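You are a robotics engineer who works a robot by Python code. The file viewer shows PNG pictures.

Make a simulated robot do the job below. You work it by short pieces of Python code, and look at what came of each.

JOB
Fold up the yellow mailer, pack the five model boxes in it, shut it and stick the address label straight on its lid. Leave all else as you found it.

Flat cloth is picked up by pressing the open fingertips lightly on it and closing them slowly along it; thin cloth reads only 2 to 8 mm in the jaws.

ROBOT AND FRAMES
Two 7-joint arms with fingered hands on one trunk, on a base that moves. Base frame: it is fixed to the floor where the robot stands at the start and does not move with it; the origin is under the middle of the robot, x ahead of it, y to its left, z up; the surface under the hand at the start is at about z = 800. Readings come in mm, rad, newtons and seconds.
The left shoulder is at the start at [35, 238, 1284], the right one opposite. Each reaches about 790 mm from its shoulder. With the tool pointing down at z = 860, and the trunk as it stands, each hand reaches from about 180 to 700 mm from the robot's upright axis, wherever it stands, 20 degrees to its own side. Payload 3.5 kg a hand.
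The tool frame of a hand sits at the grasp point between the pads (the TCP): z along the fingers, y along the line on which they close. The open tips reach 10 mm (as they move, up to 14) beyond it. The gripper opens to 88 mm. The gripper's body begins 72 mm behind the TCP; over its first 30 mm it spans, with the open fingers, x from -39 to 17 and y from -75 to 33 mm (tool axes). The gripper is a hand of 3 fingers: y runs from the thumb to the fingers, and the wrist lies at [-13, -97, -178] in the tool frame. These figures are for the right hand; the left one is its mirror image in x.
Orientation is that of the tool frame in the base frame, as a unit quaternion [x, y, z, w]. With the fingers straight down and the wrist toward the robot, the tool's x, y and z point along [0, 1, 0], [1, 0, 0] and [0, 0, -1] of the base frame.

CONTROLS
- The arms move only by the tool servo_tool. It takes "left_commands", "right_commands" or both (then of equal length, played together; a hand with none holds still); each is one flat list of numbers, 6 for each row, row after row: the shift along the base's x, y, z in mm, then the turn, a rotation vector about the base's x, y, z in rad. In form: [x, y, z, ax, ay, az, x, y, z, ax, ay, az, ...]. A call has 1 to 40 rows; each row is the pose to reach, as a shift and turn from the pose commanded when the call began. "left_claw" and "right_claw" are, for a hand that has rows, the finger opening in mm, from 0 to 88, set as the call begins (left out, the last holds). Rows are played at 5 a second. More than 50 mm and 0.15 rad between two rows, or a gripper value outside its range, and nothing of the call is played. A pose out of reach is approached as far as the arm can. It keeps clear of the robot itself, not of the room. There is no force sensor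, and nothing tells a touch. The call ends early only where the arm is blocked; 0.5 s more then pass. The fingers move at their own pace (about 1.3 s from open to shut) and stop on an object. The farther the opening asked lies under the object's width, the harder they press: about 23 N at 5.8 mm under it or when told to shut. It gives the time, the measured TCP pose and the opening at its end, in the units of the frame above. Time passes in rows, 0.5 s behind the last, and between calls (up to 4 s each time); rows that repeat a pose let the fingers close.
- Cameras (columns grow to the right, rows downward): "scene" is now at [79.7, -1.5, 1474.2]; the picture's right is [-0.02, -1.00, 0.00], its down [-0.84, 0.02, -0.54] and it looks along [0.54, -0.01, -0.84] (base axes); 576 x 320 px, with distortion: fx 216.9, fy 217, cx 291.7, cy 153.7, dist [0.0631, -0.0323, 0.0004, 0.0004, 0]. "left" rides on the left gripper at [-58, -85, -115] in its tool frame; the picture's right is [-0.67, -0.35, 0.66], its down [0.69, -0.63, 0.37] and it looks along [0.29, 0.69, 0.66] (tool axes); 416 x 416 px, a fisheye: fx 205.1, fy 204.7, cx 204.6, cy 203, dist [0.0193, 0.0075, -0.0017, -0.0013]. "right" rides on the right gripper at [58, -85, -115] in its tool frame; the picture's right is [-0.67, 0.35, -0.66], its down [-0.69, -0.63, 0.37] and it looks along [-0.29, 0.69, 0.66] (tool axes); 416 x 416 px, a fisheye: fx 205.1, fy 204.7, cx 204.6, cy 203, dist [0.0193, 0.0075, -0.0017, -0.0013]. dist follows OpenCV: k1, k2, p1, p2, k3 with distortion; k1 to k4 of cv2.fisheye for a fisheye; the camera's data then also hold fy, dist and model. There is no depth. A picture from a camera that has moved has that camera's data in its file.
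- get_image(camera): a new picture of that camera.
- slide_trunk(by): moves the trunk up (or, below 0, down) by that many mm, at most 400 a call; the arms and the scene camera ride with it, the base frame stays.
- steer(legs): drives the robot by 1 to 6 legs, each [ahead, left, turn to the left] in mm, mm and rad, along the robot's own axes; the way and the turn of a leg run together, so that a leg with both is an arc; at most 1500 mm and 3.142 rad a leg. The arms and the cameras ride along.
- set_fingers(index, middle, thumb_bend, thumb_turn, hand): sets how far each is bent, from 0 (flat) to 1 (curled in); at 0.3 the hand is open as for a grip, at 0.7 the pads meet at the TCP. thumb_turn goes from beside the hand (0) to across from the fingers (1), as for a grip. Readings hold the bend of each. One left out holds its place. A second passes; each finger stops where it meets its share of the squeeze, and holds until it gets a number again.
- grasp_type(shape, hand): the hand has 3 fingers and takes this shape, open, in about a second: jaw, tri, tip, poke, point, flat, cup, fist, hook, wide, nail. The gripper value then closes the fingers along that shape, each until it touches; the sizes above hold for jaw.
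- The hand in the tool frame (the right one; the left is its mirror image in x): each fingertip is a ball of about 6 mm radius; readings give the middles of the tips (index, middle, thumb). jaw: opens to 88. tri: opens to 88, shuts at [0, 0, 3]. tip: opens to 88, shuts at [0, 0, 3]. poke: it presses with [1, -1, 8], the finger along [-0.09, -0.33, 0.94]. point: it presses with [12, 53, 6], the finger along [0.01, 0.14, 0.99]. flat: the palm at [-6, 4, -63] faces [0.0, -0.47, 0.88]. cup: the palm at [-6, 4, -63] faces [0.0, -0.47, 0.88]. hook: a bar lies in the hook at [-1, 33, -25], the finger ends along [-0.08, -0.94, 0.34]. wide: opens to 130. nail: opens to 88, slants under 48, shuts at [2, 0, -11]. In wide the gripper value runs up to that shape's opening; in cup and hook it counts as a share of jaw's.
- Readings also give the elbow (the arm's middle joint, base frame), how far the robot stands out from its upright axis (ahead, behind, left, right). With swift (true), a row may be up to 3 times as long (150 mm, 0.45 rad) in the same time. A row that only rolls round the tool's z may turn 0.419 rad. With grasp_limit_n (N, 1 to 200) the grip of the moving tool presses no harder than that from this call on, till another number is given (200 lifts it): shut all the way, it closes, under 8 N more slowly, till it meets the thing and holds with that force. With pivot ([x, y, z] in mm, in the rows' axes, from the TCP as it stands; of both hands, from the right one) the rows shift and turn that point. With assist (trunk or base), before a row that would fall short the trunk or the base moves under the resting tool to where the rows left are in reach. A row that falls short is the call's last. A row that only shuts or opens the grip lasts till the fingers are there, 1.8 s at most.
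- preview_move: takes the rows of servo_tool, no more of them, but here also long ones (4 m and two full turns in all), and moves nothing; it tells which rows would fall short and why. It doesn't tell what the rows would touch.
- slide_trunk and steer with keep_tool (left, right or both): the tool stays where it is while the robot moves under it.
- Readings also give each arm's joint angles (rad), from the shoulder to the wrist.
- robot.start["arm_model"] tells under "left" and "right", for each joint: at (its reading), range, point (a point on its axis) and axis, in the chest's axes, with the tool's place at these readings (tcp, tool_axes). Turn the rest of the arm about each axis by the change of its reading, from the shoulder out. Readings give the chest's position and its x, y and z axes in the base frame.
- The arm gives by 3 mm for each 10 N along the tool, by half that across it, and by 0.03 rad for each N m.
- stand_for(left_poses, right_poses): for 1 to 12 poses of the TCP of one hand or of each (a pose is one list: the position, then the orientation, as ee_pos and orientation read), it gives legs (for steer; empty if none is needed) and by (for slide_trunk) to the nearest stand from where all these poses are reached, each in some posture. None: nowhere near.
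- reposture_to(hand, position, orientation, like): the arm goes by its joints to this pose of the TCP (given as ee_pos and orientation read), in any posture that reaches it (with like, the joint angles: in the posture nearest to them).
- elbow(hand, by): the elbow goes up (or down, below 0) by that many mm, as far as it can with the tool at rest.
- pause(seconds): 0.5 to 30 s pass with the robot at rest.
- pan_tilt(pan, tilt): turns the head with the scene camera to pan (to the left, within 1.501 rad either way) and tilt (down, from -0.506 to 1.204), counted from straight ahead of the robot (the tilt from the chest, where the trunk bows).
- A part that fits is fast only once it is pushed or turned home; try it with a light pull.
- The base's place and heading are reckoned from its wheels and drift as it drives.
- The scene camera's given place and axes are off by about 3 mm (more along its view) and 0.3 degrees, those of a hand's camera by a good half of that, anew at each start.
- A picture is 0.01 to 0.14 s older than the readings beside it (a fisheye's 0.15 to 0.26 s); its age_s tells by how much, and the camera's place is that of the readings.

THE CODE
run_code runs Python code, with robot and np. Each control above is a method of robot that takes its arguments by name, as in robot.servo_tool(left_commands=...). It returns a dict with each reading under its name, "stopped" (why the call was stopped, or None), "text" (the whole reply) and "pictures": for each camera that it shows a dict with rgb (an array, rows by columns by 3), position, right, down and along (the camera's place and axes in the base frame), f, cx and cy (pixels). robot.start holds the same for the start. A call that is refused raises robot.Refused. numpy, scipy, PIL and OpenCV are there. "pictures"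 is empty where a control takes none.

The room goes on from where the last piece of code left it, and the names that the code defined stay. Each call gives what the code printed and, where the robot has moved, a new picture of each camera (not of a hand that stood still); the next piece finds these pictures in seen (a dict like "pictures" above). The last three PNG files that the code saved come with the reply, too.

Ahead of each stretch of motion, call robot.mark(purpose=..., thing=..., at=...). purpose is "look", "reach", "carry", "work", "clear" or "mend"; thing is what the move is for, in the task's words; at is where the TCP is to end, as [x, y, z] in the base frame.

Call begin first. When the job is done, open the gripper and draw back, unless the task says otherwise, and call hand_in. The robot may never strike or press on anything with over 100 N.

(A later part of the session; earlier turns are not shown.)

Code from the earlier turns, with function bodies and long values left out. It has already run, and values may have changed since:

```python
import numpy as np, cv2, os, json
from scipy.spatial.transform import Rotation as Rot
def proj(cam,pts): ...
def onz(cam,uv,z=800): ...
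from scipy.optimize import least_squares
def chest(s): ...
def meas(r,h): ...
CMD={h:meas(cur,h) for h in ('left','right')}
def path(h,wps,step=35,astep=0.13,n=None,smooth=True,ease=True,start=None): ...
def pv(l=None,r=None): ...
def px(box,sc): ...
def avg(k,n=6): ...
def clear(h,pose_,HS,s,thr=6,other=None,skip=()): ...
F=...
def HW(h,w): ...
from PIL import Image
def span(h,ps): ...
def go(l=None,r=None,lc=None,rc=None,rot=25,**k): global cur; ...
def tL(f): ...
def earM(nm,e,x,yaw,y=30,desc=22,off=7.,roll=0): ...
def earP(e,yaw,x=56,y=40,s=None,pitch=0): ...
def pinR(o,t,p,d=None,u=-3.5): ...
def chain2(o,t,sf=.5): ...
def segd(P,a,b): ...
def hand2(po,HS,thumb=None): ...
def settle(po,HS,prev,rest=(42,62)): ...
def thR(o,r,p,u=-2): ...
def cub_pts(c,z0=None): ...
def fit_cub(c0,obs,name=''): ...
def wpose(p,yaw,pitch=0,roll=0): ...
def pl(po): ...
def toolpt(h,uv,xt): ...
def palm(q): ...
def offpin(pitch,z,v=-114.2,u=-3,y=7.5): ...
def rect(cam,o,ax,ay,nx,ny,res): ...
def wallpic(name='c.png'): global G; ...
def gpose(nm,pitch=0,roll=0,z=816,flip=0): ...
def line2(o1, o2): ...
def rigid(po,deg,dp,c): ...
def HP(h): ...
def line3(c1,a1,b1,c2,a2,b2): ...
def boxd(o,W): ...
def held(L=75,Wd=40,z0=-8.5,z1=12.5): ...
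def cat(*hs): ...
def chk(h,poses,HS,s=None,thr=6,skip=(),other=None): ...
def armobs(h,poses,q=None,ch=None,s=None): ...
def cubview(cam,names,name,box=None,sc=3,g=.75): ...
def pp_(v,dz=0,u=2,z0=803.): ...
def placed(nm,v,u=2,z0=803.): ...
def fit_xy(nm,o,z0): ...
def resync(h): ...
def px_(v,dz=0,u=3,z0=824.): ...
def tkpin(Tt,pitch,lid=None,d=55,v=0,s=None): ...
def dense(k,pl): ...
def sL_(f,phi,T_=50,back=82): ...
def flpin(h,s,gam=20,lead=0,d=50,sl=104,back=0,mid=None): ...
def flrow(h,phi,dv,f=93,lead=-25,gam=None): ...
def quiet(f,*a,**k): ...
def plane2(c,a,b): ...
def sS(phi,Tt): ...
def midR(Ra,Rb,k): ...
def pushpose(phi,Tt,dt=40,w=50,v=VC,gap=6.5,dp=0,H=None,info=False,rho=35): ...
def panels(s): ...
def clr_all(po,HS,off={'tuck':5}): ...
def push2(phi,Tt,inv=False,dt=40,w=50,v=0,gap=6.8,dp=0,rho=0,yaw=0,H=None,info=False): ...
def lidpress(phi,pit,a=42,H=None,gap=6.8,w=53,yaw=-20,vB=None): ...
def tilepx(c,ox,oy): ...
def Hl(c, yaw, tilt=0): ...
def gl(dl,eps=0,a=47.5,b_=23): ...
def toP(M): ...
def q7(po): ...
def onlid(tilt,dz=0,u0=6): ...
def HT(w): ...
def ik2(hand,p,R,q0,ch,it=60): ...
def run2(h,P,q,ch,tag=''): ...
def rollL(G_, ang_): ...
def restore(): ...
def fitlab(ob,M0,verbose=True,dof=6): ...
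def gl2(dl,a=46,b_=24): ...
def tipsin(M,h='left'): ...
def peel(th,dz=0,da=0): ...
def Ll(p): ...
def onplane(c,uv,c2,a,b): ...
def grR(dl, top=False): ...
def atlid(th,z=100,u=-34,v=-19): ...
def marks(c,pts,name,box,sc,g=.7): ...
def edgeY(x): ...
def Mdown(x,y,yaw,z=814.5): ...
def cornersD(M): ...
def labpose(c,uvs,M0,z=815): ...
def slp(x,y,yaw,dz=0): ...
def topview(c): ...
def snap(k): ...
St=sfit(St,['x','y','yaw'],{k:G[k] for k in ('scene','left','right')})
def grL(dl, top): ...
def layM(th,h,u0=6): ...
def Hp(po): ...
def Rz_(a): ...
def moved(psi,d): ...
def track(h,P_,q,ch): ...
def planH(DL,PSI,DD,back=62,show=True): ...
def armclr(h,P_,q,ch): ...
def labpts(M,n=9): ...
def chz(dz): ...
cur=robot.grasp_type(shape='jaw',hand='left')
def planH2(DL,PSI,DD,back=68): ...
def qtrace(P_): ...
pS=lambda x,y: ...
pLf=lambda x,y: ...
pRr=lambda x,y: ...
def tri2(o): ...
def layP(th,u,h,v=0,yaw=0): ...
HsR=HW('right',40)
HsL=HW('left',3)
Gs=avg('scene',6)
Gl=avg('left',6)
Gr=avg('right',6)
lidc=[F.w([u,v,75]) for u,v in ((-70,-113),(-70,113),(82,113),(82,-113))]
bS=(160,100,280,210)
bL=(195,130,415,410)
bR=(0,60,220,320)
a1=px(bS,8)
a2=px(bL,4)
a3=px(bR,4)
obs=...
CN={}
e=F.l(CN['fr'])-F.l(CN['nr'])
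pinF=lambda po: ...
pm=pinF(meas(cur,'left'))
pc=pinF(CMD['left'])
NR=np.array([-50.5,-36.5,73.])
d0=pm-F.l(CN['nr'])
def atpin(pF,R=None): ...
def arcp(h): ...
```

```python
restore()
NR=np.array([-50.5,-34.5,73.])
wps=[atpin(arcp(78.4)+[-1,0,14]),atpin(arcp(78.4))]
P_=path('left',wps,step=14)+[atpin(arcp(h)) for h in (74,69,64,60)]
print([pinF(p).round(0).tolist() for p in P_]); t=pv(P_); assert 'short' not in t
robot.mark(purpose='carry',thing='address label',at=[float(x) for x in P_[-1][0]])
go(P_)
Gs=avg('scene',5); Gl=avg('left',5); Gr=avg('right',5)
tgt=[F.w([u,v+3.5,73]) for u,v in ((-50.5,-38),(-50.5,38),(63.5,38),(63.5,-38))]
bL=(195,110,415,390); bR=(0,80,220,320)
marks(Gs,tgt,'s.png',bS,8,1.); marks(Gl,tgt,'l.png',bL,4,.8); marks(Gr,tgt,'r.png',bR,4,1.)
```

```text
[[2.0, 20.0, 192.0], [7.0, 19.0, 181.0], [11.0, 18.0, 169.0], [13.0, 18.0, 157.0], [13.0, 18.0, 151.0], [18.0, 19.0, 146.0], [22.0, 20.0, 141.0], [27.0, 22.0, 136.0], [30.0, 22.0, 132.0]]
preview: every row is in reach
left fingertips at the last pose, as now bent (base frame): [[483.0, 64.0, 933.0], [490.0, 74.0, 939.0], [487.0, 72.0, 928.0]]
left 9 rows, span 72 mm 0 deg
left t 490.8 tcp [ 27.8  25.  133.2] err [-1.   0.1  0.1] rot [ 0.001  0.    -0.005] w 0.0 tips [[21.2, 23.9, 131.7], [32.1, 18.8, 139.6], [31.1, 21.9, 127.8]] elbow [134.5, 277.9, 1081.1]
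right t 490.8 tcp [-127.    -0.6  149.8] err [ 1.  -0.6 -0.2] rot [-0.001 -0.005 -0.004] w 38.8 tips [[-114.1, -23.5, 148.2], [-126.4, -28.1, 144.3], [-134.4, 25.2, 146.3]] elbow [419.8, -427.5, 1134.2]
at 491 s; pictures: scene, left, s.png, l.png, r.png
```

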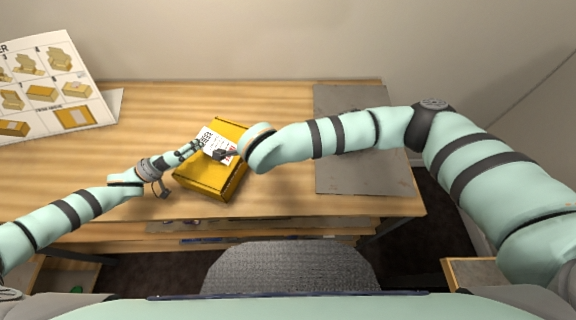

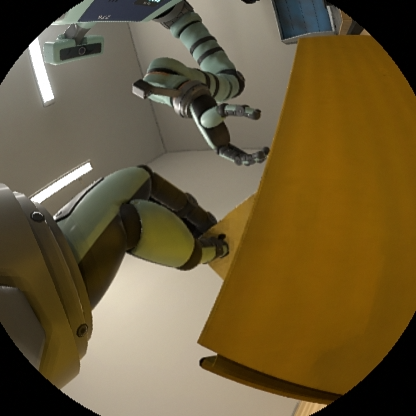

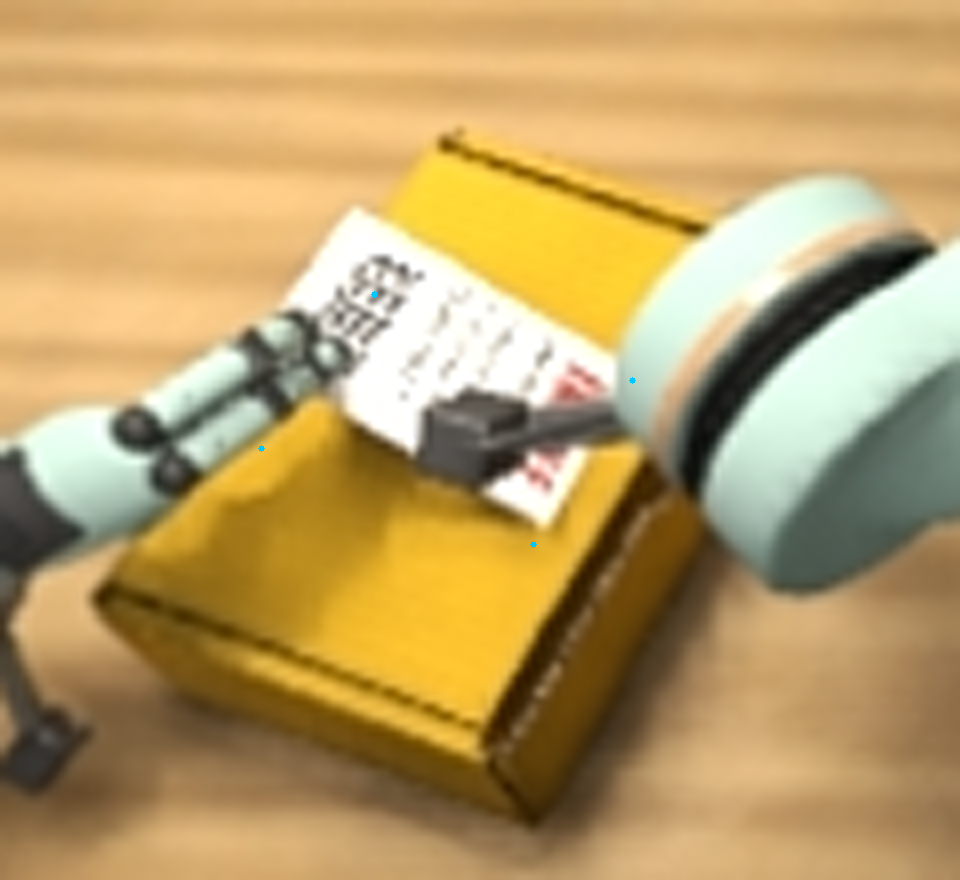

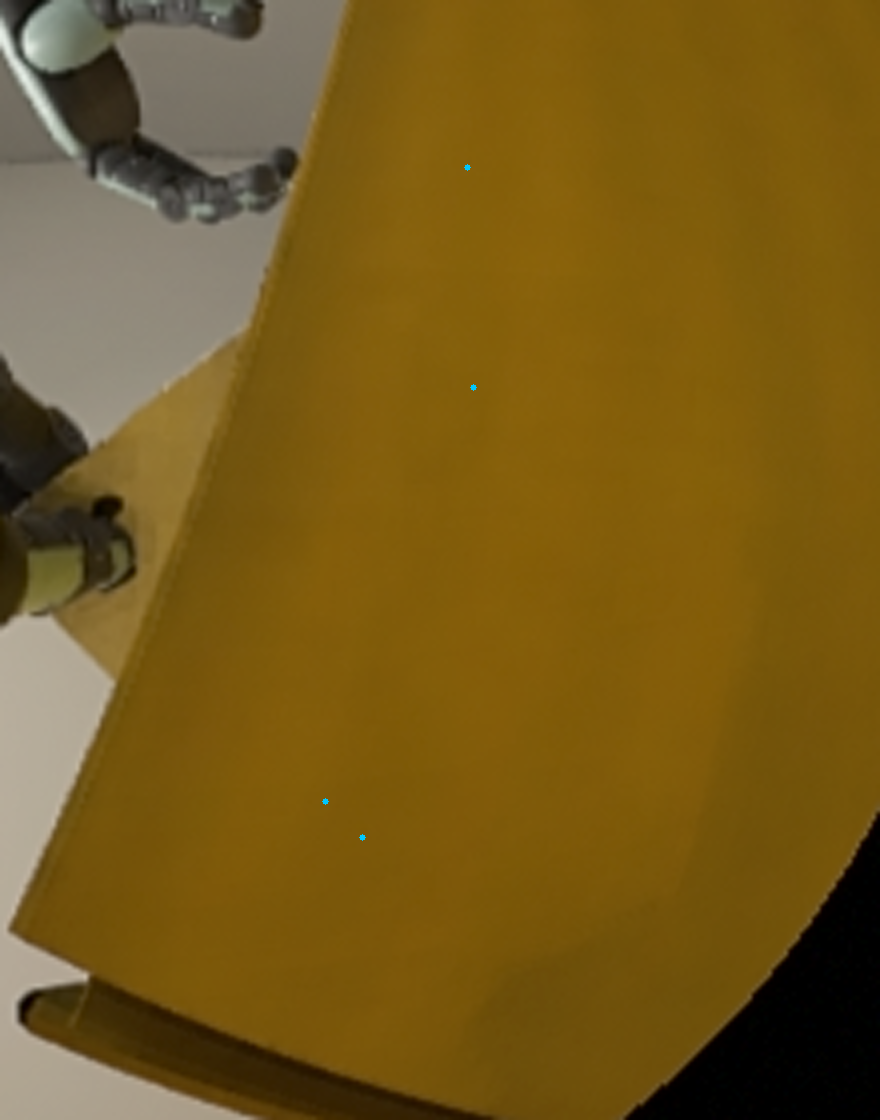

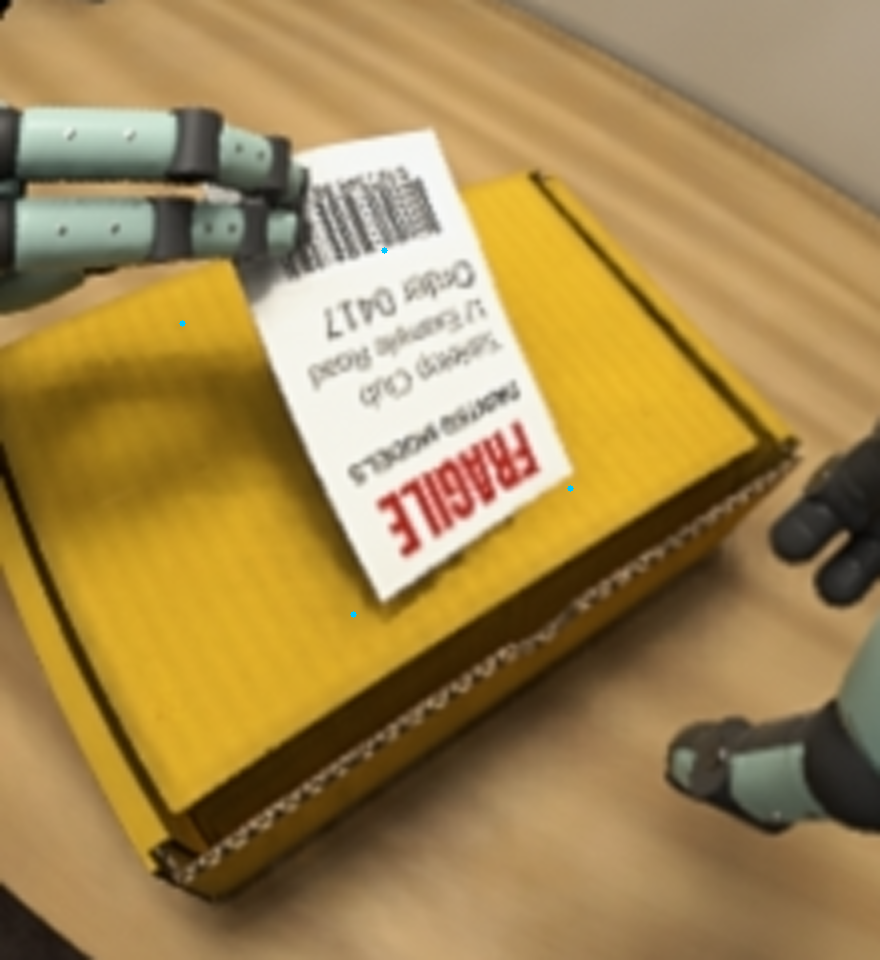

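```python
a1=px(bS,8); a3=px(bR,4)
obs={'nl':[(Gs,a1(548,528)),(Gr,a3(385,603))],'fr':[(Gs,a1(355,205)),(Gr,a3(432,128))]}
for k,o in obs.items():
    X,r_=tri2(o); print(k,F.l(X).round(1),[float(x) for x in r_])
for z in (73,75,77,80):
    print(z,'nr',F.l(onz(Gr,a3(574,472),800+z)).round(1),'nl',F.l(onz(Gr,a3(385,603),800+z)).round(1))
print('pinch',pinF(meas(cur,'left')).round(1),'left cam',F.l(np.array(Gl['position'])).round(1))
# print features: rectify the right picture onto the label's plane
```

```text
nl [-50.1  31.4  67.6] [0.1, 0.4]
fr [ 48.4 -35.2 134.4] [0.0, 0.1]
73 nr [-46.5 -39.1  73. ] nl [-52.5  32.6  73. ]
75 nr [-47.4 -37.9  75. ] nl [-53.2  33.2  75. ]
77 nr [-48.2 -36.6  77. ] nl [-54.   33.7  77. ]
80 nr [-49.4 -34.8  80. ] nl [-55.1  34.5  80. ]
pinch [ 28.6  22.5 132.6] left cam [ 71.4 152.   58.2]
at 491 s; pictures: none, as the robot has not moved
```

```python
a2=px(bL,4)
def labP(x,lx,ly):
    """x: nr corner (F coords), yaw, slope, roll of the red plate, bends at the two hinges; lx from red end, ly from the far side"""
    R=(Rot.from_euler('z',x[3],degrees=True)*Rot.from_euler('y',-x[4],degrees=True)*Rot.from_euler('x',x[5],degrees=True)).as_matrix()
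    lx=np.atleast_1d(np.array(lx,float)); ly=np.broadcast_to(np.array(ly,float),lx.shape); b1,b2=np.radians(x[6]),np.radians(x[6]+x[7])
    s1=np.minimum(lx,38); s2=np.clip(lx-38,0,38); s3=np.maximum(lx-76,0)
    q=np.c_[s1+s2*np.cos(b1)+s3*np.cos(b2),ly,s2*np.sin(b1)+s3*np.sin(b2)]@R.T+x[:3]
    return q@F.R.T+F.w([0,0,0])
EDG={'E':(np.linspace(0,114,58),76),'F':(np.linspace(0,114,58),0),'bar':(np.full(39,114.),np.linspace(0,76,39)),'red':(np.zeros(39),np.linspace(0,76,39))}
CRN={'nr':(0,0),'nl':(0,76),'fr':(114,0),'fl':(114,76)}
def fitlab2(cor,edg,x0,znr=72.,wz_=.5):
    def f(x):
        r=[]
        for k,c,uv in cor: r+=list(proj(c,labP(x,*CRN[k])[0])-uv)
        for k,c,uv in edg:
            U=proj(c,labP(x,*EDG[k])); i=min(np.linalg.norm(U-uv,axis=1).argmin(),len(U)-2); t=U[i+1]-U[i]; t/=np.linalg.norm(t); r.append(t[0]*(uv-U[i])[1]-t[1]*(uv-U[i])[0])
        r+=[(x[2]-znr)*wz_,x[6]*.03,x[7]*.03]; return np.array(r)
    r=least_squares(f,x0,loss='soft_l1'); print('nr',r.x[:3].round(1),'yaw %.1f slope %.1f roll %.1f bends %.1f %.1f'%tuple(r.x[3:]),'rms %.2f'%np.sqrt((r.fun**2).mean())); return r.x
cor=[('nr',Gr,a3(574,472)),('nl',Gr,a3(385,603)),('fr',Gr,a3(432,128)),('nl',Gs,a1(548,528)),('fr',Gs,a1(355,205))]
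edg=[('bar',Gr,a3(302,150)),('bar',Gr,a3(350,138)),('E',Gr,a3(232,262)),('E',Gr,a3(280,385)),('E',Gr,a3(330,495)),('F',Gr,a3(480,245)),('F',Gr,a3(525,362)),
     ('E',Gl,a2(105,440)),('E',Gl,a2(165,386)),('E',Gl,a2(243,327)),('bar',Gl,a2(58,627)),('bar',Gl,a2(115,683))]
xl=fitlab2(cor,edg,np.array([-46,-39,72,2,33,5,0,0.]))
g=np.array([(a,b) for a in np.arange(80,114,.5) for b in np.arange(40,76,.5)]); W=labP(xl,g[:,0],g[:,1]); pw=F.w(pinF(meas(cur,'left'))); i=np.linalg.norm(W-pw,axis=1).argmin()
print('pinch on label',g[i],'off',np.linalg.norm(W[i]-pw).round(1)); print({k:F.l(labP(xl,*v)[0]).round(1) for k,v in CRN.items()})
```

```text
nr [-46.1 -39.9  71.8] yaw 2.0 slope 32.4 roll 9.3 bends 1.3 -1.0 rms 0.41
pinch on label [97.5 60.5] off 0.5
{'nr': array([-46.1, -39.9,  71.8]), 'nl': array([-55.3,  34.8,  82.1]), 'fr': array([ 49.6, -36.7, 133.7]), 'fl': array([ 40.4,  38.1, 144. ])}
at 491 s; pictures: none, as the robot has not moved
```

```python
restore()
pm=pinF(meas(cur,'left')); pc=pinF(CMD['left'])
def atpin(pF,R=None):
    R=CMD['left'][1] if R is None else R; return (F.w(np.array(pF,float)+(pc-pm))-R@np.array([1,-1,2.3]),R)
tipsR=np.array(cur['right_fingertips'])
for a_ in ((-72,0,15),(-78,2,14),(-78,-2,14),(-80,-2,10)):
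    R_=F.ori(*a_); print(a_,((F.R.T@R_@tipsR.T).T).round(1).tolist())
```

```text
(-72, 0, 15) [[13.0, -22.9, -1.7], [0.7, -27.5, -5.5], [-7.5, 25.7, -3.4]]
(-78, 2, 14) [[10.3, -24.3, -0.9], [-2.5, -27.6, -4.5], [-4.6, 26.3, -4.3]]
(-78, -2, 14) [[10.7, -24.0, -2.6], [-2.1, -27.3, -6.3], [-5.1, 26.4, -2.5]]
(-80, -2, 10) [[9.7, -24.4, -3.0], [-3.4, -27.3, -5.7], [-4.3, 26.6, -2.5]]
at 491 s; pictures: none, as the robot has not moved
```

```python
RP=F.ori(-78,2,14)
def tipat(u,v,zc,R=RP):   # midpoint of thumb and middle tip centres at (u,v,zc)
    m=(tipsR[1]+tipsR[2])/2; return (F.w([u,v,zc])-R@m,R)
PL=[atpin(p) for p in ((32,22.1,128.5),(36.2,21.5,123),(39.6,21,118),(41.4,20.7,115))]
hov=tipat(-33,-2,103)
PR=path('right',[tipat(-70,-2,128),hov],step=20); print(len(PR))
PLp=PL+[PL[-1]]*(len(PR)-len(PL))
prs=[tipat(-33,-2,z) for z in (92,84,79,75.5)]
chk('right',PR+prs,HW('right',40),St,3,other=lambda i:(PLp[min(i,len(PLp)-1)],HW('left',3)))
chk('left',PL,HW('left',3),St,12)
print('hand-hand',int((np.linalg.norm((HsR[0]@hov[1].T+hov[0])[:,None]-(HsL[0]@PL[-1][1].T+PL[-1][0])[None],axis=-1)-HsR[1][:,None]-HsL[1][None]).min()))
xl2=xl.copy(); xl2[3:8]=[0,25,0,0,0]; Wl=labP(xl2,*np.array([(a,b) for a in np.arange(0,115,3) for b in np.arange(0,77,4)]).T)
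print('right-label',[int((np.linalg.norm((HsR[0]@b[1].T+b[0])[:,None]-Wl[None],axis=-1).min(1)-HsR[1]).min()) for b in PR+prs])
t=pv(PLp+[PL[-1]]*4,PR+prs)
a=track('right',PR+prs,np.array(cur['right_joint angles']),chest(cur)); print('right err %.0f m %.2f r %.0f..%.0f dq %.2f'%a[1:6])
```

```text
7
  row 10 {'mi2-lid-': -1.4, 'th2-lid-': 0.0, 'ix2-lid-': 1.8}
  row 11 {'mi2-lid-': -4.9, 'th2-lid-': -3.5, 'ix2-lid-': -1.7}
  row 4 {'th0-lid-': 10.3}
hand-hand 50
right-label [89, 76, 64, 52, 38, 22, 13, 3, -2, -5, -5]
preview: every row is in reach
left fingertips at the last pose, as now bent (base frame): [[488.0, 76.0, 915.0], [496.0, 86.0, 922.0], [492.0, 85.0, 911.0]]
right fingertips at the last pose, as now bent (base frame): [[518.0, 11.0, 879.0], [517.0, -3.0, 876.0], [465.0, 11.0, 876.0]]
right err 0 m 0.29 r 409..520 dq 0.11
at 491 s; pictures: scene
```

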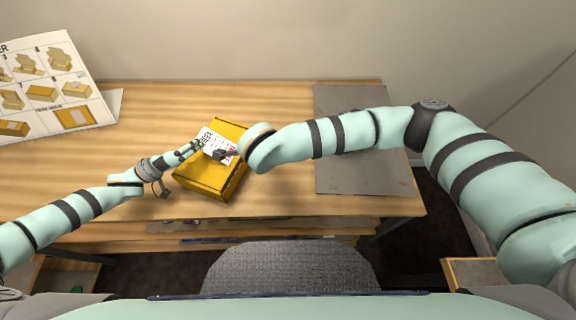

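```python
restore()
robot.mark(purpose='carry',thing='address label',at=[float(x) for x in PL[-1][0]])
go(PLp,PR)
Gs=avg('scene',5); Gl=avg('left',5); Gr=avg('right',5)
tgt=[F.w([u,v,72]) for u,v in ((-46,-40),(-46,36),(68,36),(68,-40))]
bR=(40,90,300,340)
marks(Gs,tgt,'s.png',bS,8,1.); marks(Gr,tgt,'r.png',bR,4,1.)
```

```text
left 7 rows, span 22 mm 0 deg
right 7 rows, span 107 mm 7 deg
left t 492.8 tcp [ 42.2  23.7 116.7] err [0.6 0.5 1.2] rot [ 0.002 -0.002 -0.   ] w 0.0 tips [[35.6, 22.6, 115.2], [46.5, 17.5, 123.1], [45.5, 20.6, 111.3]] elbow [141.4, 269.7, 1073.6]
right t 492.8 tcp [-28.8  -0.5 108.1] err [0.7 0.8 0.7] rot [-0.005 -0.001 -0.002] w 38.8 tips [[-18.5, -24.8, 107.3], [-31.3, -28.1, 103.7], [-33.3, 25.8, 103.7]] elbow [392.1, -319.9, 1137.4]
at 493 s; pictures: scene, right, left, s.png, r.png
```

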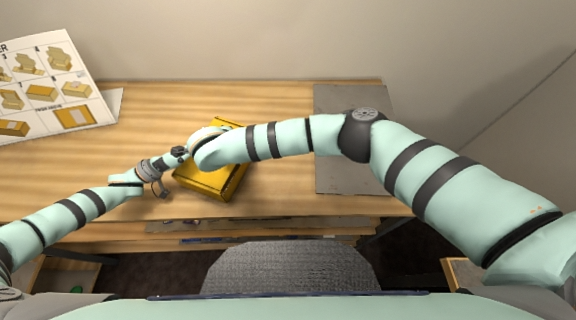

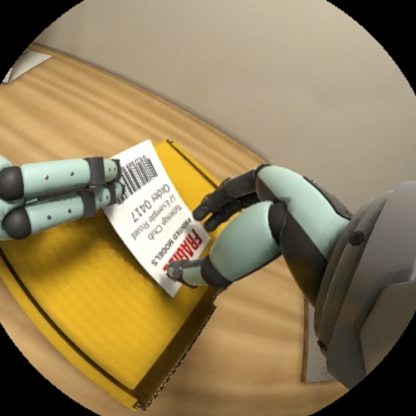

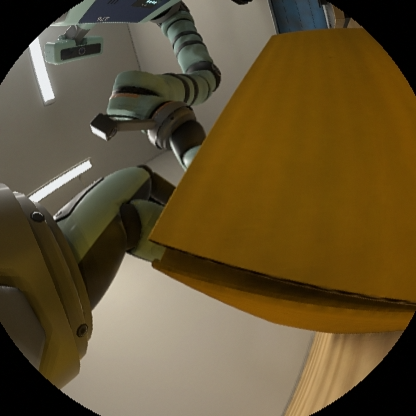

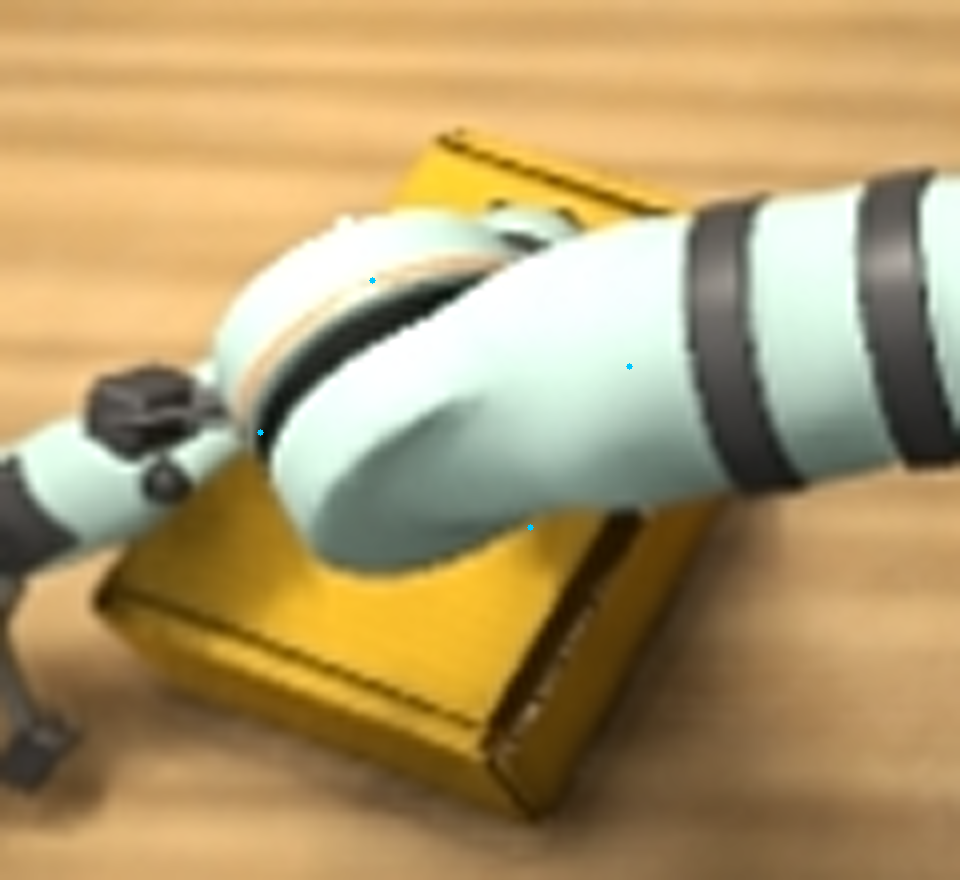

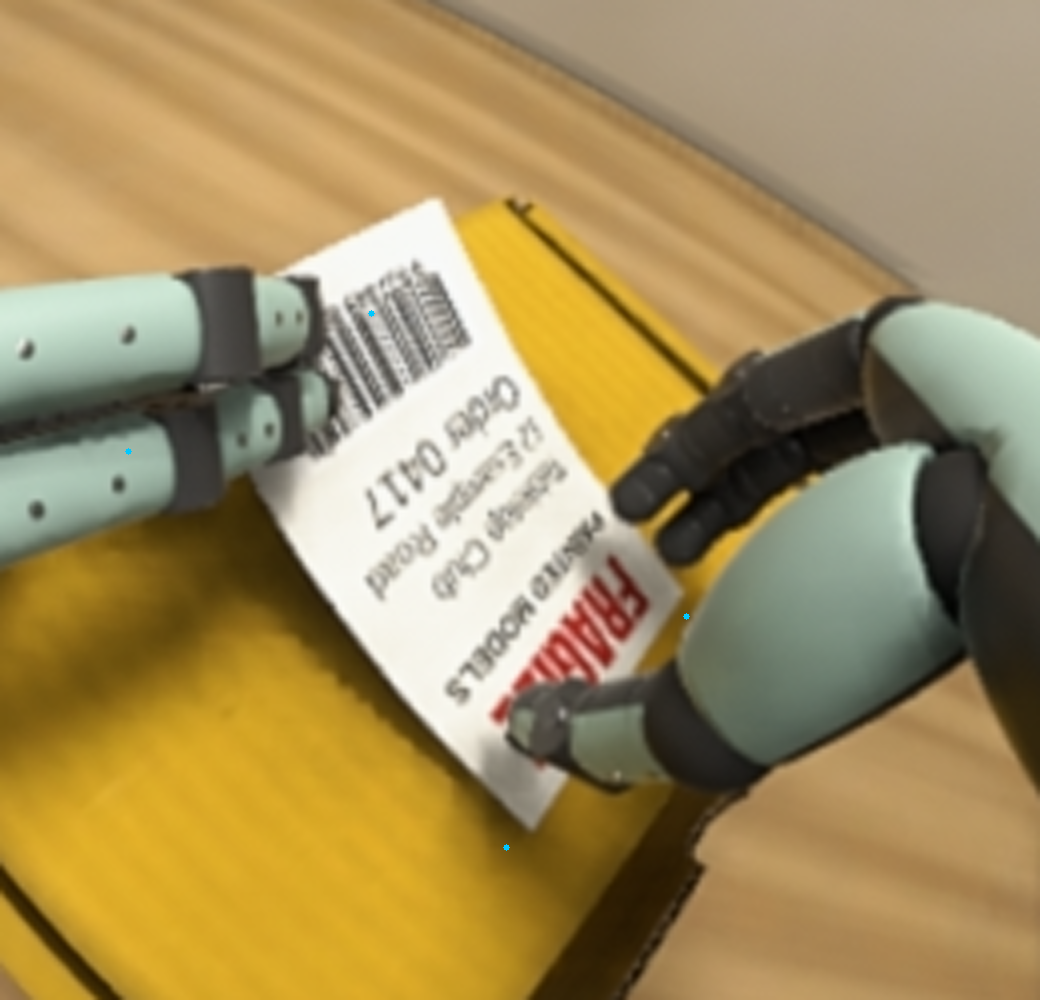

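```python
a3=px(bR,4)
cor=[('nr',Gr,a3(685,592)),('nl',Gr,a3(533,831)),('fr',Gr,a3(440,196))]
edg=[('bar',Gr,a3(280,270)),('bar',Gr,a3(360,231)),('E',Gr,a3(250,478)),('E',Gr,a3(310,578)),('E',Gr,a3(380,672)),('E',Gr,a3(450,750)),('F',Gr,a3(500,335)),('F',Gr,a3(550,412)),('F',Gr,a3(608,492)),('red',Gr,a3(640,662))]
for z in (72,74):
    xl=fitlab2(cor,edg,np.array([-46,-39,72,1,20,3,5,5.]),znr=z)
    W=labP(xl,g[:,0],g[:,1]); pw=F.w(pinF(meas(cur,'left'))); i=np.linalg.norm(W-pw,axis=1).argmin()
    print('  pinch on label',g[i],'off',np.linalg.norm(W[i]-pw).round(1),{k:F.l(labP(xl,*v)[0]).round(1).tolist() for k,v in CRN.items()})
# lid edges in the same picture
for nm,pts in (('far side gap',((520,212),(600,290),(705,392))),('near side gap',((5,880),(105,995))),('front edge',((530,995),(665,795)))):
    print(nm,[F.l(onz(Gr,a3(*xy),873)).round(1)[:2].tolist() for xy in pts])
```

```text
nr [-42.  -44.3  72.8] yaw 3.0 slope 15.8 roll 3.6 bends 6.8 10.3 rms 0.47
  pinch on label [99. 62.] off 2.7 {'nr': [-42.0, -44.3, 72.8], 'nl': [-47.2, 31.4, 77.4], 'fr': [61.5, -39.9, 118.4], 'fl': [56.3, 35.8, 122.9]}
nr [-42.1 -44.1  73.4] yaw 2.8 slope 15.1 roll 3.6 bends 7.3 10.4 rms 0.47
  pinch on label [98.5 62. ] off 3.0 {'nr': [-42.1, -44.1, 73.4], 'nl': [-47.1, 31.6, 77.9], 'fr': [61.6, -40.0, 118.2], 'fl': [56.6, 35.7, 122.8]}
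far side gap [[76.3, -114.1], [37.8, -111.9], [-9.0, -110.0]]
near side gap [[14.2, 108.7], [-11.2, 109.1]]
front edge [[-67.5, 56.9], [-66.7, 3.1]]
at 493 s; pictures: none, as the robot has not moved
```

```python
restore()
c_=F.w([-42,-44,73]); p0,R_=CMD['left']
PL=[(c_+Rz_(a_)@(p0-c_)+F.R@np.array([-1.5,.5,-1.5])*(a_/-3),Rz_(a_)@R_) for a_ in (-1,-2.2,-3)]
chk('left',PL[-1:],HW('left',3),St,12)
PR=[tipat(-31,-5,z) for z in (100,96,93)]
o=clear('left',PL[-1],HW('left',3),St,4); assert not o,o
robot.mark(purpose='work',thing='address label',at=[float(x) for x in PL[-1][0]])
go(PL,PR)
Gr=avg('right',6); marks(Gr,[],'r.png',bR,4,1.)
```

```text
row 1 {'th0-lid-': 8.7, 'cam-oL-': 9.9, 'th0-back+': 10.5}
left 3 rows, span 5 mm 3 deg
right 3 rows, span 11 mm 0 deg
left t 494.1 tcp [ 42.3  19.3 113.1] err [-1.2  0.2 -0.9] rot [0.003 0.003 0.004] w 0.0 tips [[35.7, 18.5, 111.7], [46.4, 12.9, 119.4], [45.5, 16.1, 107.6]] elbow [150.8, 265.1, 1073.4]
right t 494.1 tcp [-26.6  -4.6  96.2] err [ 0.9 -0.3 -1.2] rot [-0.005 -0.001 -0.002] w 38.8 tips [[-16.3, -28.9, 95.4], [-29.1, -32.3, 91.8], [-31.1, 21.6, 91.8]] elbow [389.0, -317.1, 1138.0]
at 494 s; pictures: scene, right, left, r.png
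```

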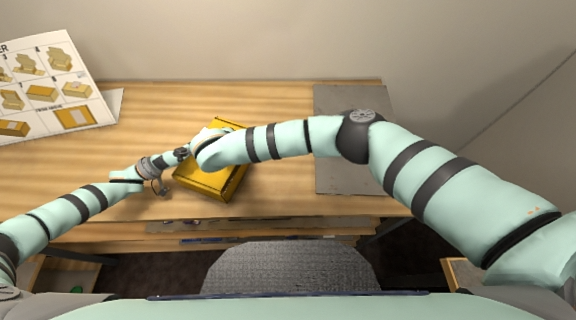

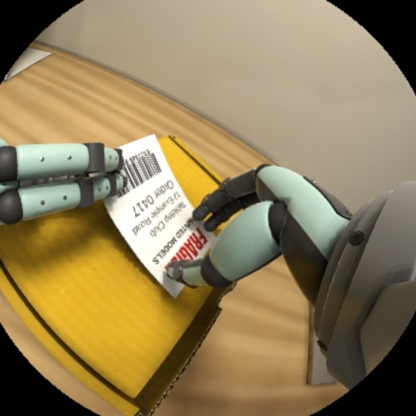

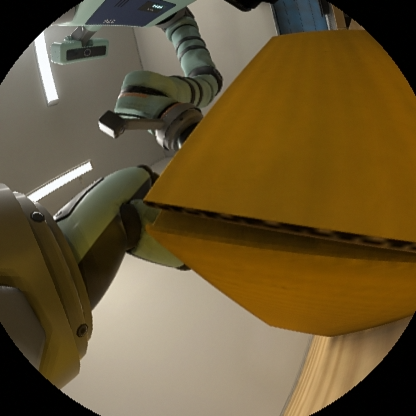

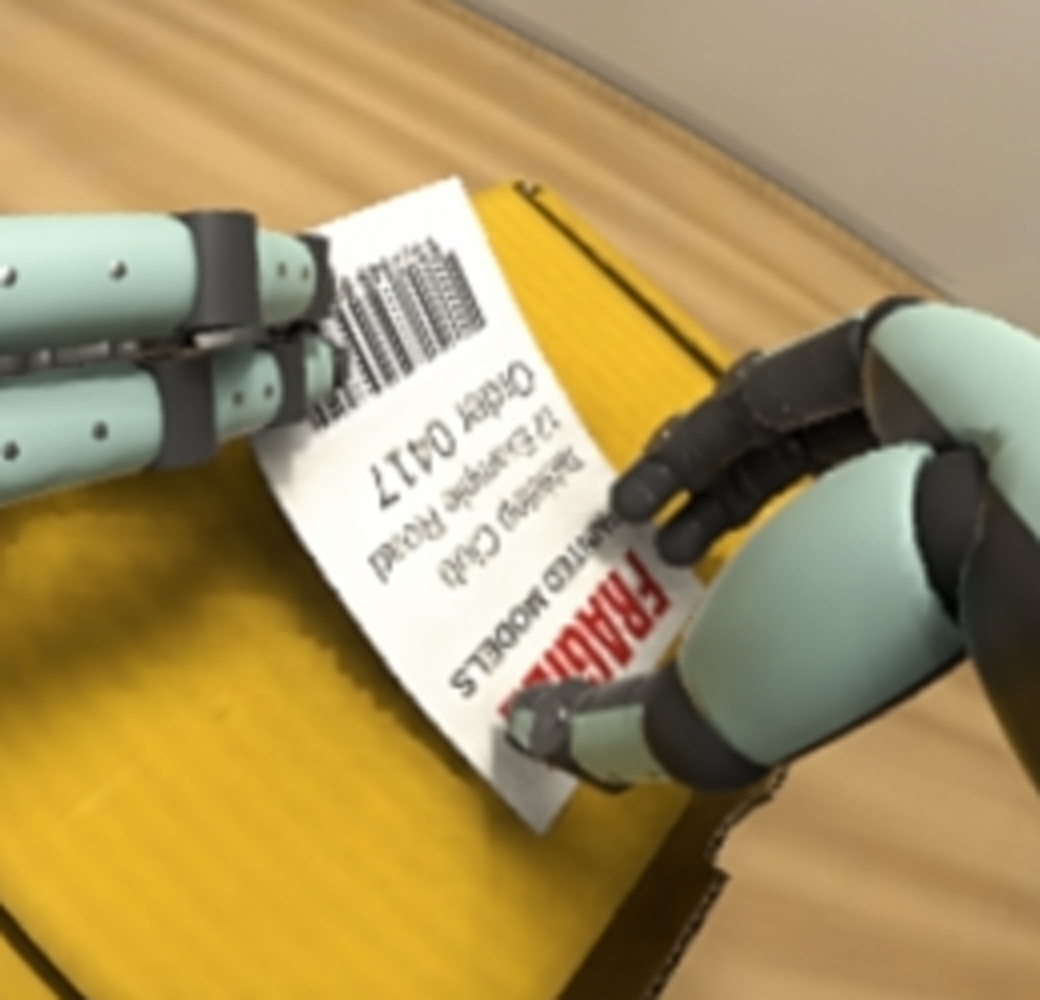

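```python
cor=[('nl',Gr,a3(541,836)),('fr',Gr,a3(457,175))]
edg=[('bar',Gr,a3(305,230)),('bar',Gr,a3(380,201)),('E',Gr,a3(250,440)),('E',Gr,a3(305,551)),('E',Gr,a3(380,663)),('E',Gr,a3(460,753)),('F',Gr,a3(520,312)),('F',Gr,a3(570,402)),('F',Gr,a3(616,473)),('F',Gr,a3(701,583)),('red',Gr,a3(578,782)),('red',Gr,a3(676,640))]
for z in (72,74):
    xl=fitlab2(cor,edg,np.array([-44,-42,72,1,15,3,5,5.]),znr=z)
    W=labP(xl,g[:,0],g[:,1]); pw=F.w(pinF(meas(cur,'left'))); i=np.linalg.norm(W-pw,axis=1).argmin()
    print('  pinch on label',g[i],'off',np.linalg.norm(W[i]-pw).round(1),{k:F.l(labP(xl,*v)[0]).round(1).tolist() for k,v in CRN.items()})
for nm,pts in (('far side gap',((530,195),(620,283),(715,373))),('near side gap',((3,912),(78,997))),('front edge',((556,997),(688,800)))):
    print(nm,[F.l(onz(Gr,a3(*xy),873)).round(1)[:2].tolist() for xy in pts])
im=rect(Gr,F.w([-95,-130,74]),F.R[:,0],F.R[:,1],760,1040,.25).copy()
for u in (-70,-42): cv2.line(im,(int((u+95)*4),0),(int((u+95)*4),1039),(0,120,255),1)
for v in (-108,-44,32,108): cv2.line(im,(0,int((v+130)*4)),(759,int((v+130)*4)),(0,120,255),1)
Image.fromarray(im[::-1]).save('t.png')
```

```text
nr [-44.4 -43.5  73.1] yaw 0.5 slope 12.9 roll 3.9 bends 10.9 5.5 rms 0.60
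  pinch on label [96.5 60.5] off 1.7 {'nr': [-44.4, -43.5, 73.1], 'nl': [-46.2, 32.3, 78.1], 'fr': [60.5, -43.8, 115.6], 'fl': [58.7, 32.0, 120.6]}
nr [-44.6 -43.3  73.8] yaw 0.3 slope 12.0 roll 3.9 bends 11.7 5.3 rms 0.58
  pinch on label [96.5 61. ] off 2.0 {'nr': [-44.6, -43.3, 73.8], 'nl': [-46.0, 32.6, 78.9], 'fr': [60.6, -44.0, 115.3], 'fl': [59.2, 31.8, 120.4]}
far side gap [[75.2, -114.5], [33.2, -111.5], [-7.0, -110.4]]
near side gap [[9.3, 108.0], [-8.3, 108.2]]
front edge [[-67.8, 53.3], [-67.7, 2.9]]
at 494 s; pictures: t.png
```

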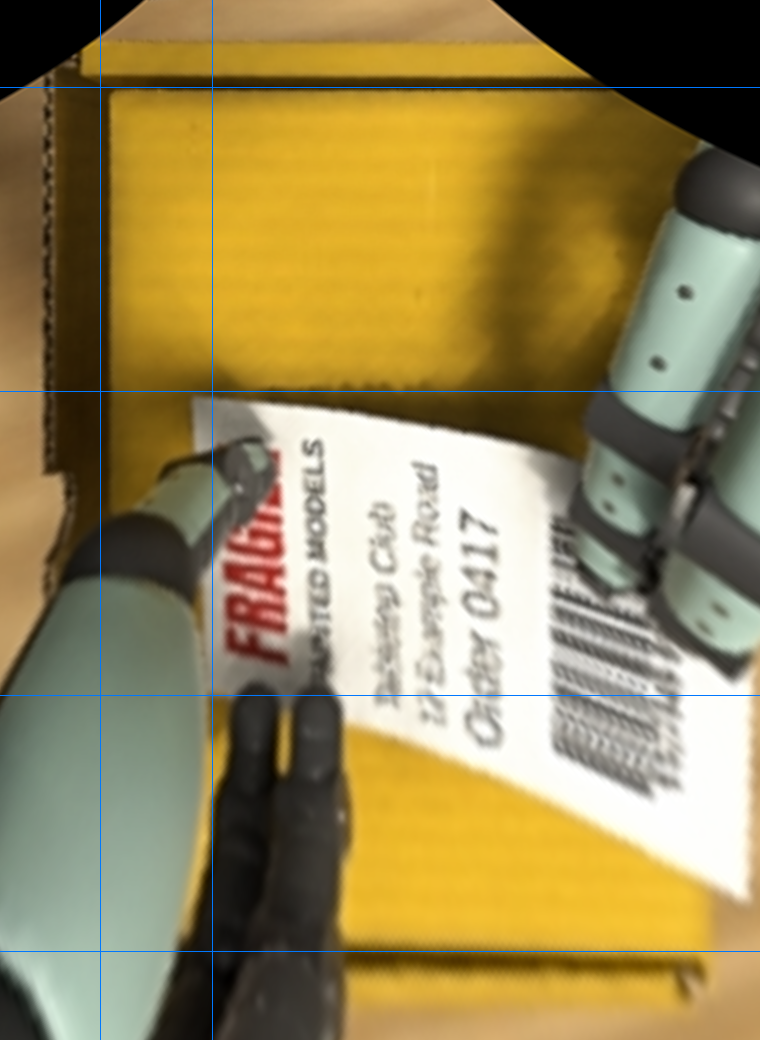

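```python
restore()
p0,R_=CMD['left']
PL=[(p0+F.R@np.array([du,.3*du/-8,0]),R_) for du in (-1,-4,-7,-7.5,-7.5)]
PR=[tipat(-31.5,-5,z) for z in (88,83.5,79.5,76.5,76.5)]
robot.mark(purpose='work',thing='address label',at=[float(x) for x in PR[-1][0]])
go(PL,PR)
print(cur['right_fingertips'])
Gr=avg('right',6); marks(Gr,[],'r.png',bR,4,1.)
def topR(G,name='t.png',z=73.5,lines=True):
    im=rect(G,F.w([-95,-130,z]),F.R[:,0],F.R[:,1],760,1040,.25).copy()
    if lines:
        for u in (-70,-45,69): cv2.line(im,(int((u+95)*4),0),(int((u+95)*4),1039),(0,120,255),1)
        for v in (-108,-44,32,108): cv2.line(im,(0,int((v+130)*4)),(759,int((v+130)*4)),(0,120,255),1)
    Image.fromarray(im[::-1]).save(name)
topR(Gr)
```

```text
left 5 rows, span 8 mm 0 deg
right 5 rows, span 17 mm 0 deg
left t 495.4 tcp [ 35.3  19.4 114.3] err [-0.7 -0.   0.3] rot [0.003 0.003 0.004] w 0.0 tips [[28.7, 18.6, 112.9], [39.4, 13.0, 120.6], [38.9, 16.9, 109.7]] elbow [150.6, 263.6, 1073.4]
right t 495.4 tcp [-27.1  -3.7  84.7] err [0.9 0.6 3.8] rot [-0.001 -0.003 -0.003] w 39.4 tips [[-16.8, -28.0, 83.9], [-29.6, -31.4, 80.2], [-31.6, 22.5, 80.3]] elbow [380.9, -315.8, 1127.0]
[[4.7, 25.8, 3.0], [-9.0, 26.4, 3.3], [-0.1, -26.8, 3.5]]
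at 495 s; pictures: scene, right, left, r.png, t.png
```

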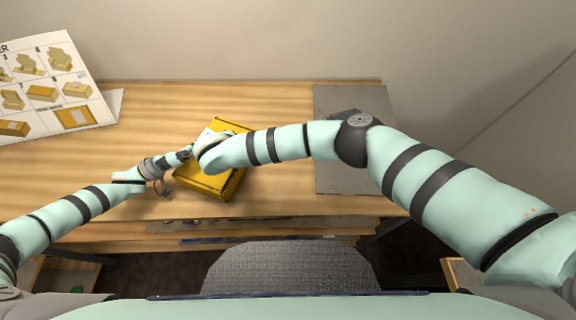

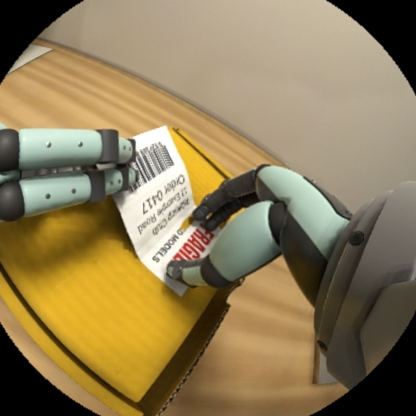

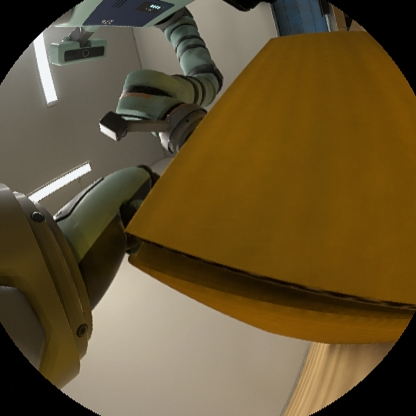

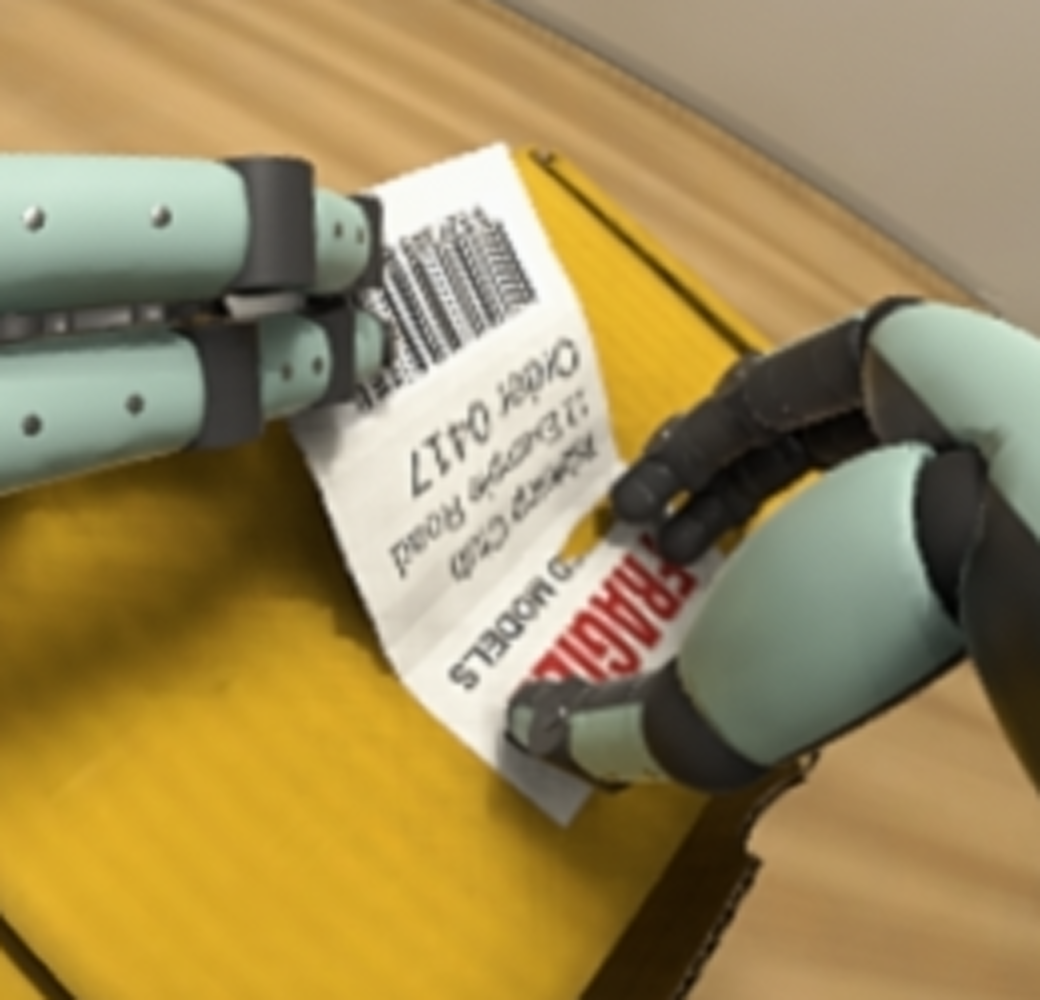

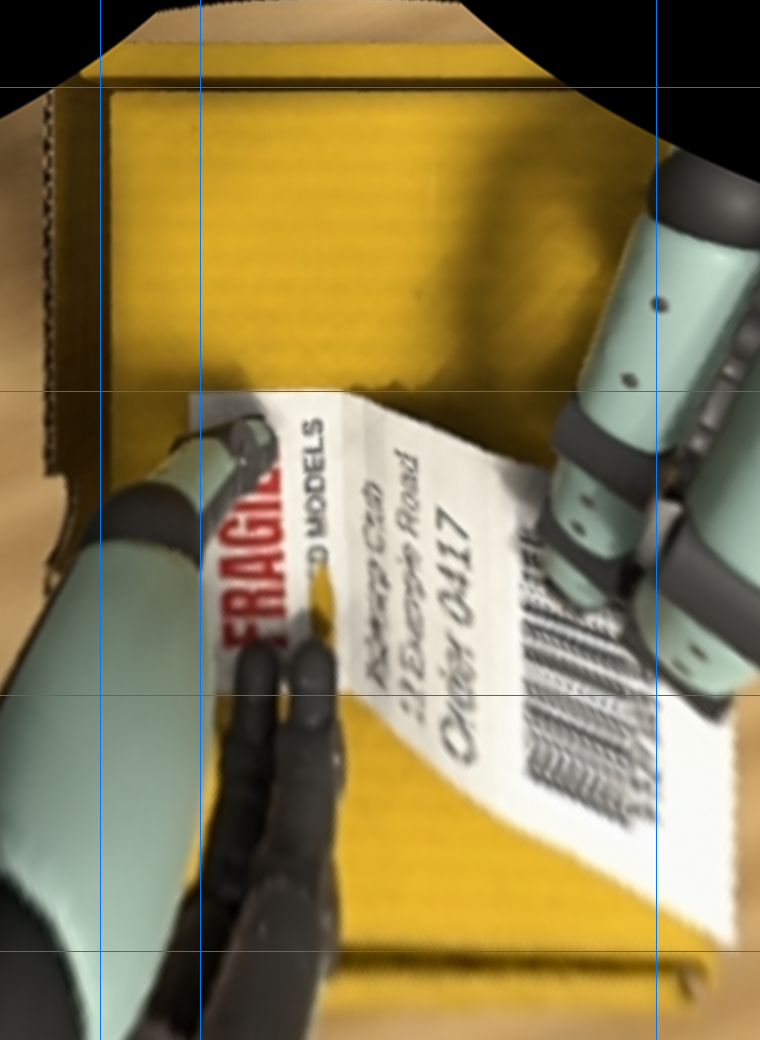

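```python
restore()
p0,R_=CMD['left']
D_=[(0,0,1),(0,0,3),(3,1,4),(9,4,4),(18,8,4),(30,14,6),(45,22,12),(62,32,24),(75,40,38)]
PL=[(p0+F.R@np.array(d_,float),R_) for d_ in D_]
chk('left',PL,HW('left',28),St,12,other=(CMD['right'],HW('right',40)))
t=pv(PL); assert 'short' not in t
assert not any(clear('left',p_,HW('left',28),St,3) for p_ in PL)
robot.mark(purpose='clear',thing='address label',at=[float(x) for x in PL[-1][0]])
go(PL,lc=28)
Gr=avg('right',6); marks(Gr,[],'r.png',bR,4,1.); topR(Gr)
```

```text
row 1 {'cam-oL-': 6.9, 'th0-lid-': 8.2, 'cam-eBL-': 9.9, 'th1-lid-': 10.1, 'cam-back-': 11.1, 'th0-back+': 11.7}
  row 2 {'cam-oL-': 6.9, 'cam-eBL-': 9.9, 'th0-lid-': 10.2, 'cam-back-': 11.1}
  row 3 {'cam-oL-': 8.9, 'th0-lid-': 11.2, 'cam-eBL-': 11.6}
  row 4 {'th0-lid-': 11.1}
  row 5 {'th0-lid-': 11.9}
preview: every row is in reach
left fingertips at the last pose, as now bent (base frame): [[473.0, 152.0, 952.0], [481.0, 162.0, 958.0], [477.0, 162.0, 948.0]]
left 9 rows, span 93 mm 0 deg
left t 497.6 tcp [111.6  59.9 154. ] err [0.6 0.4 2. ] rot [ 0.003 -0.001  0.004] w 29.6 tips [[94.5, 58.9, 165.6], [102.9, 53.4, 173.5], [126.5, 56.4, 137.2]] elbow [140.4, 292.8, 1114.6]
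right t 497.6 tcp [-26.9  -4.   83.7] err [1.1 0.3 2.8] rot [-0.004 -0.004 -0.003] w 40.0 tips [[-16.6, -28.3, 82.9], [-29.4, -31.6, 79.3], [-31.4, 22.3, 79.3]] elbow [383.3, -316.3, 1130.1]
at 498 s; pictures: scene, left, r.png, t.png
```

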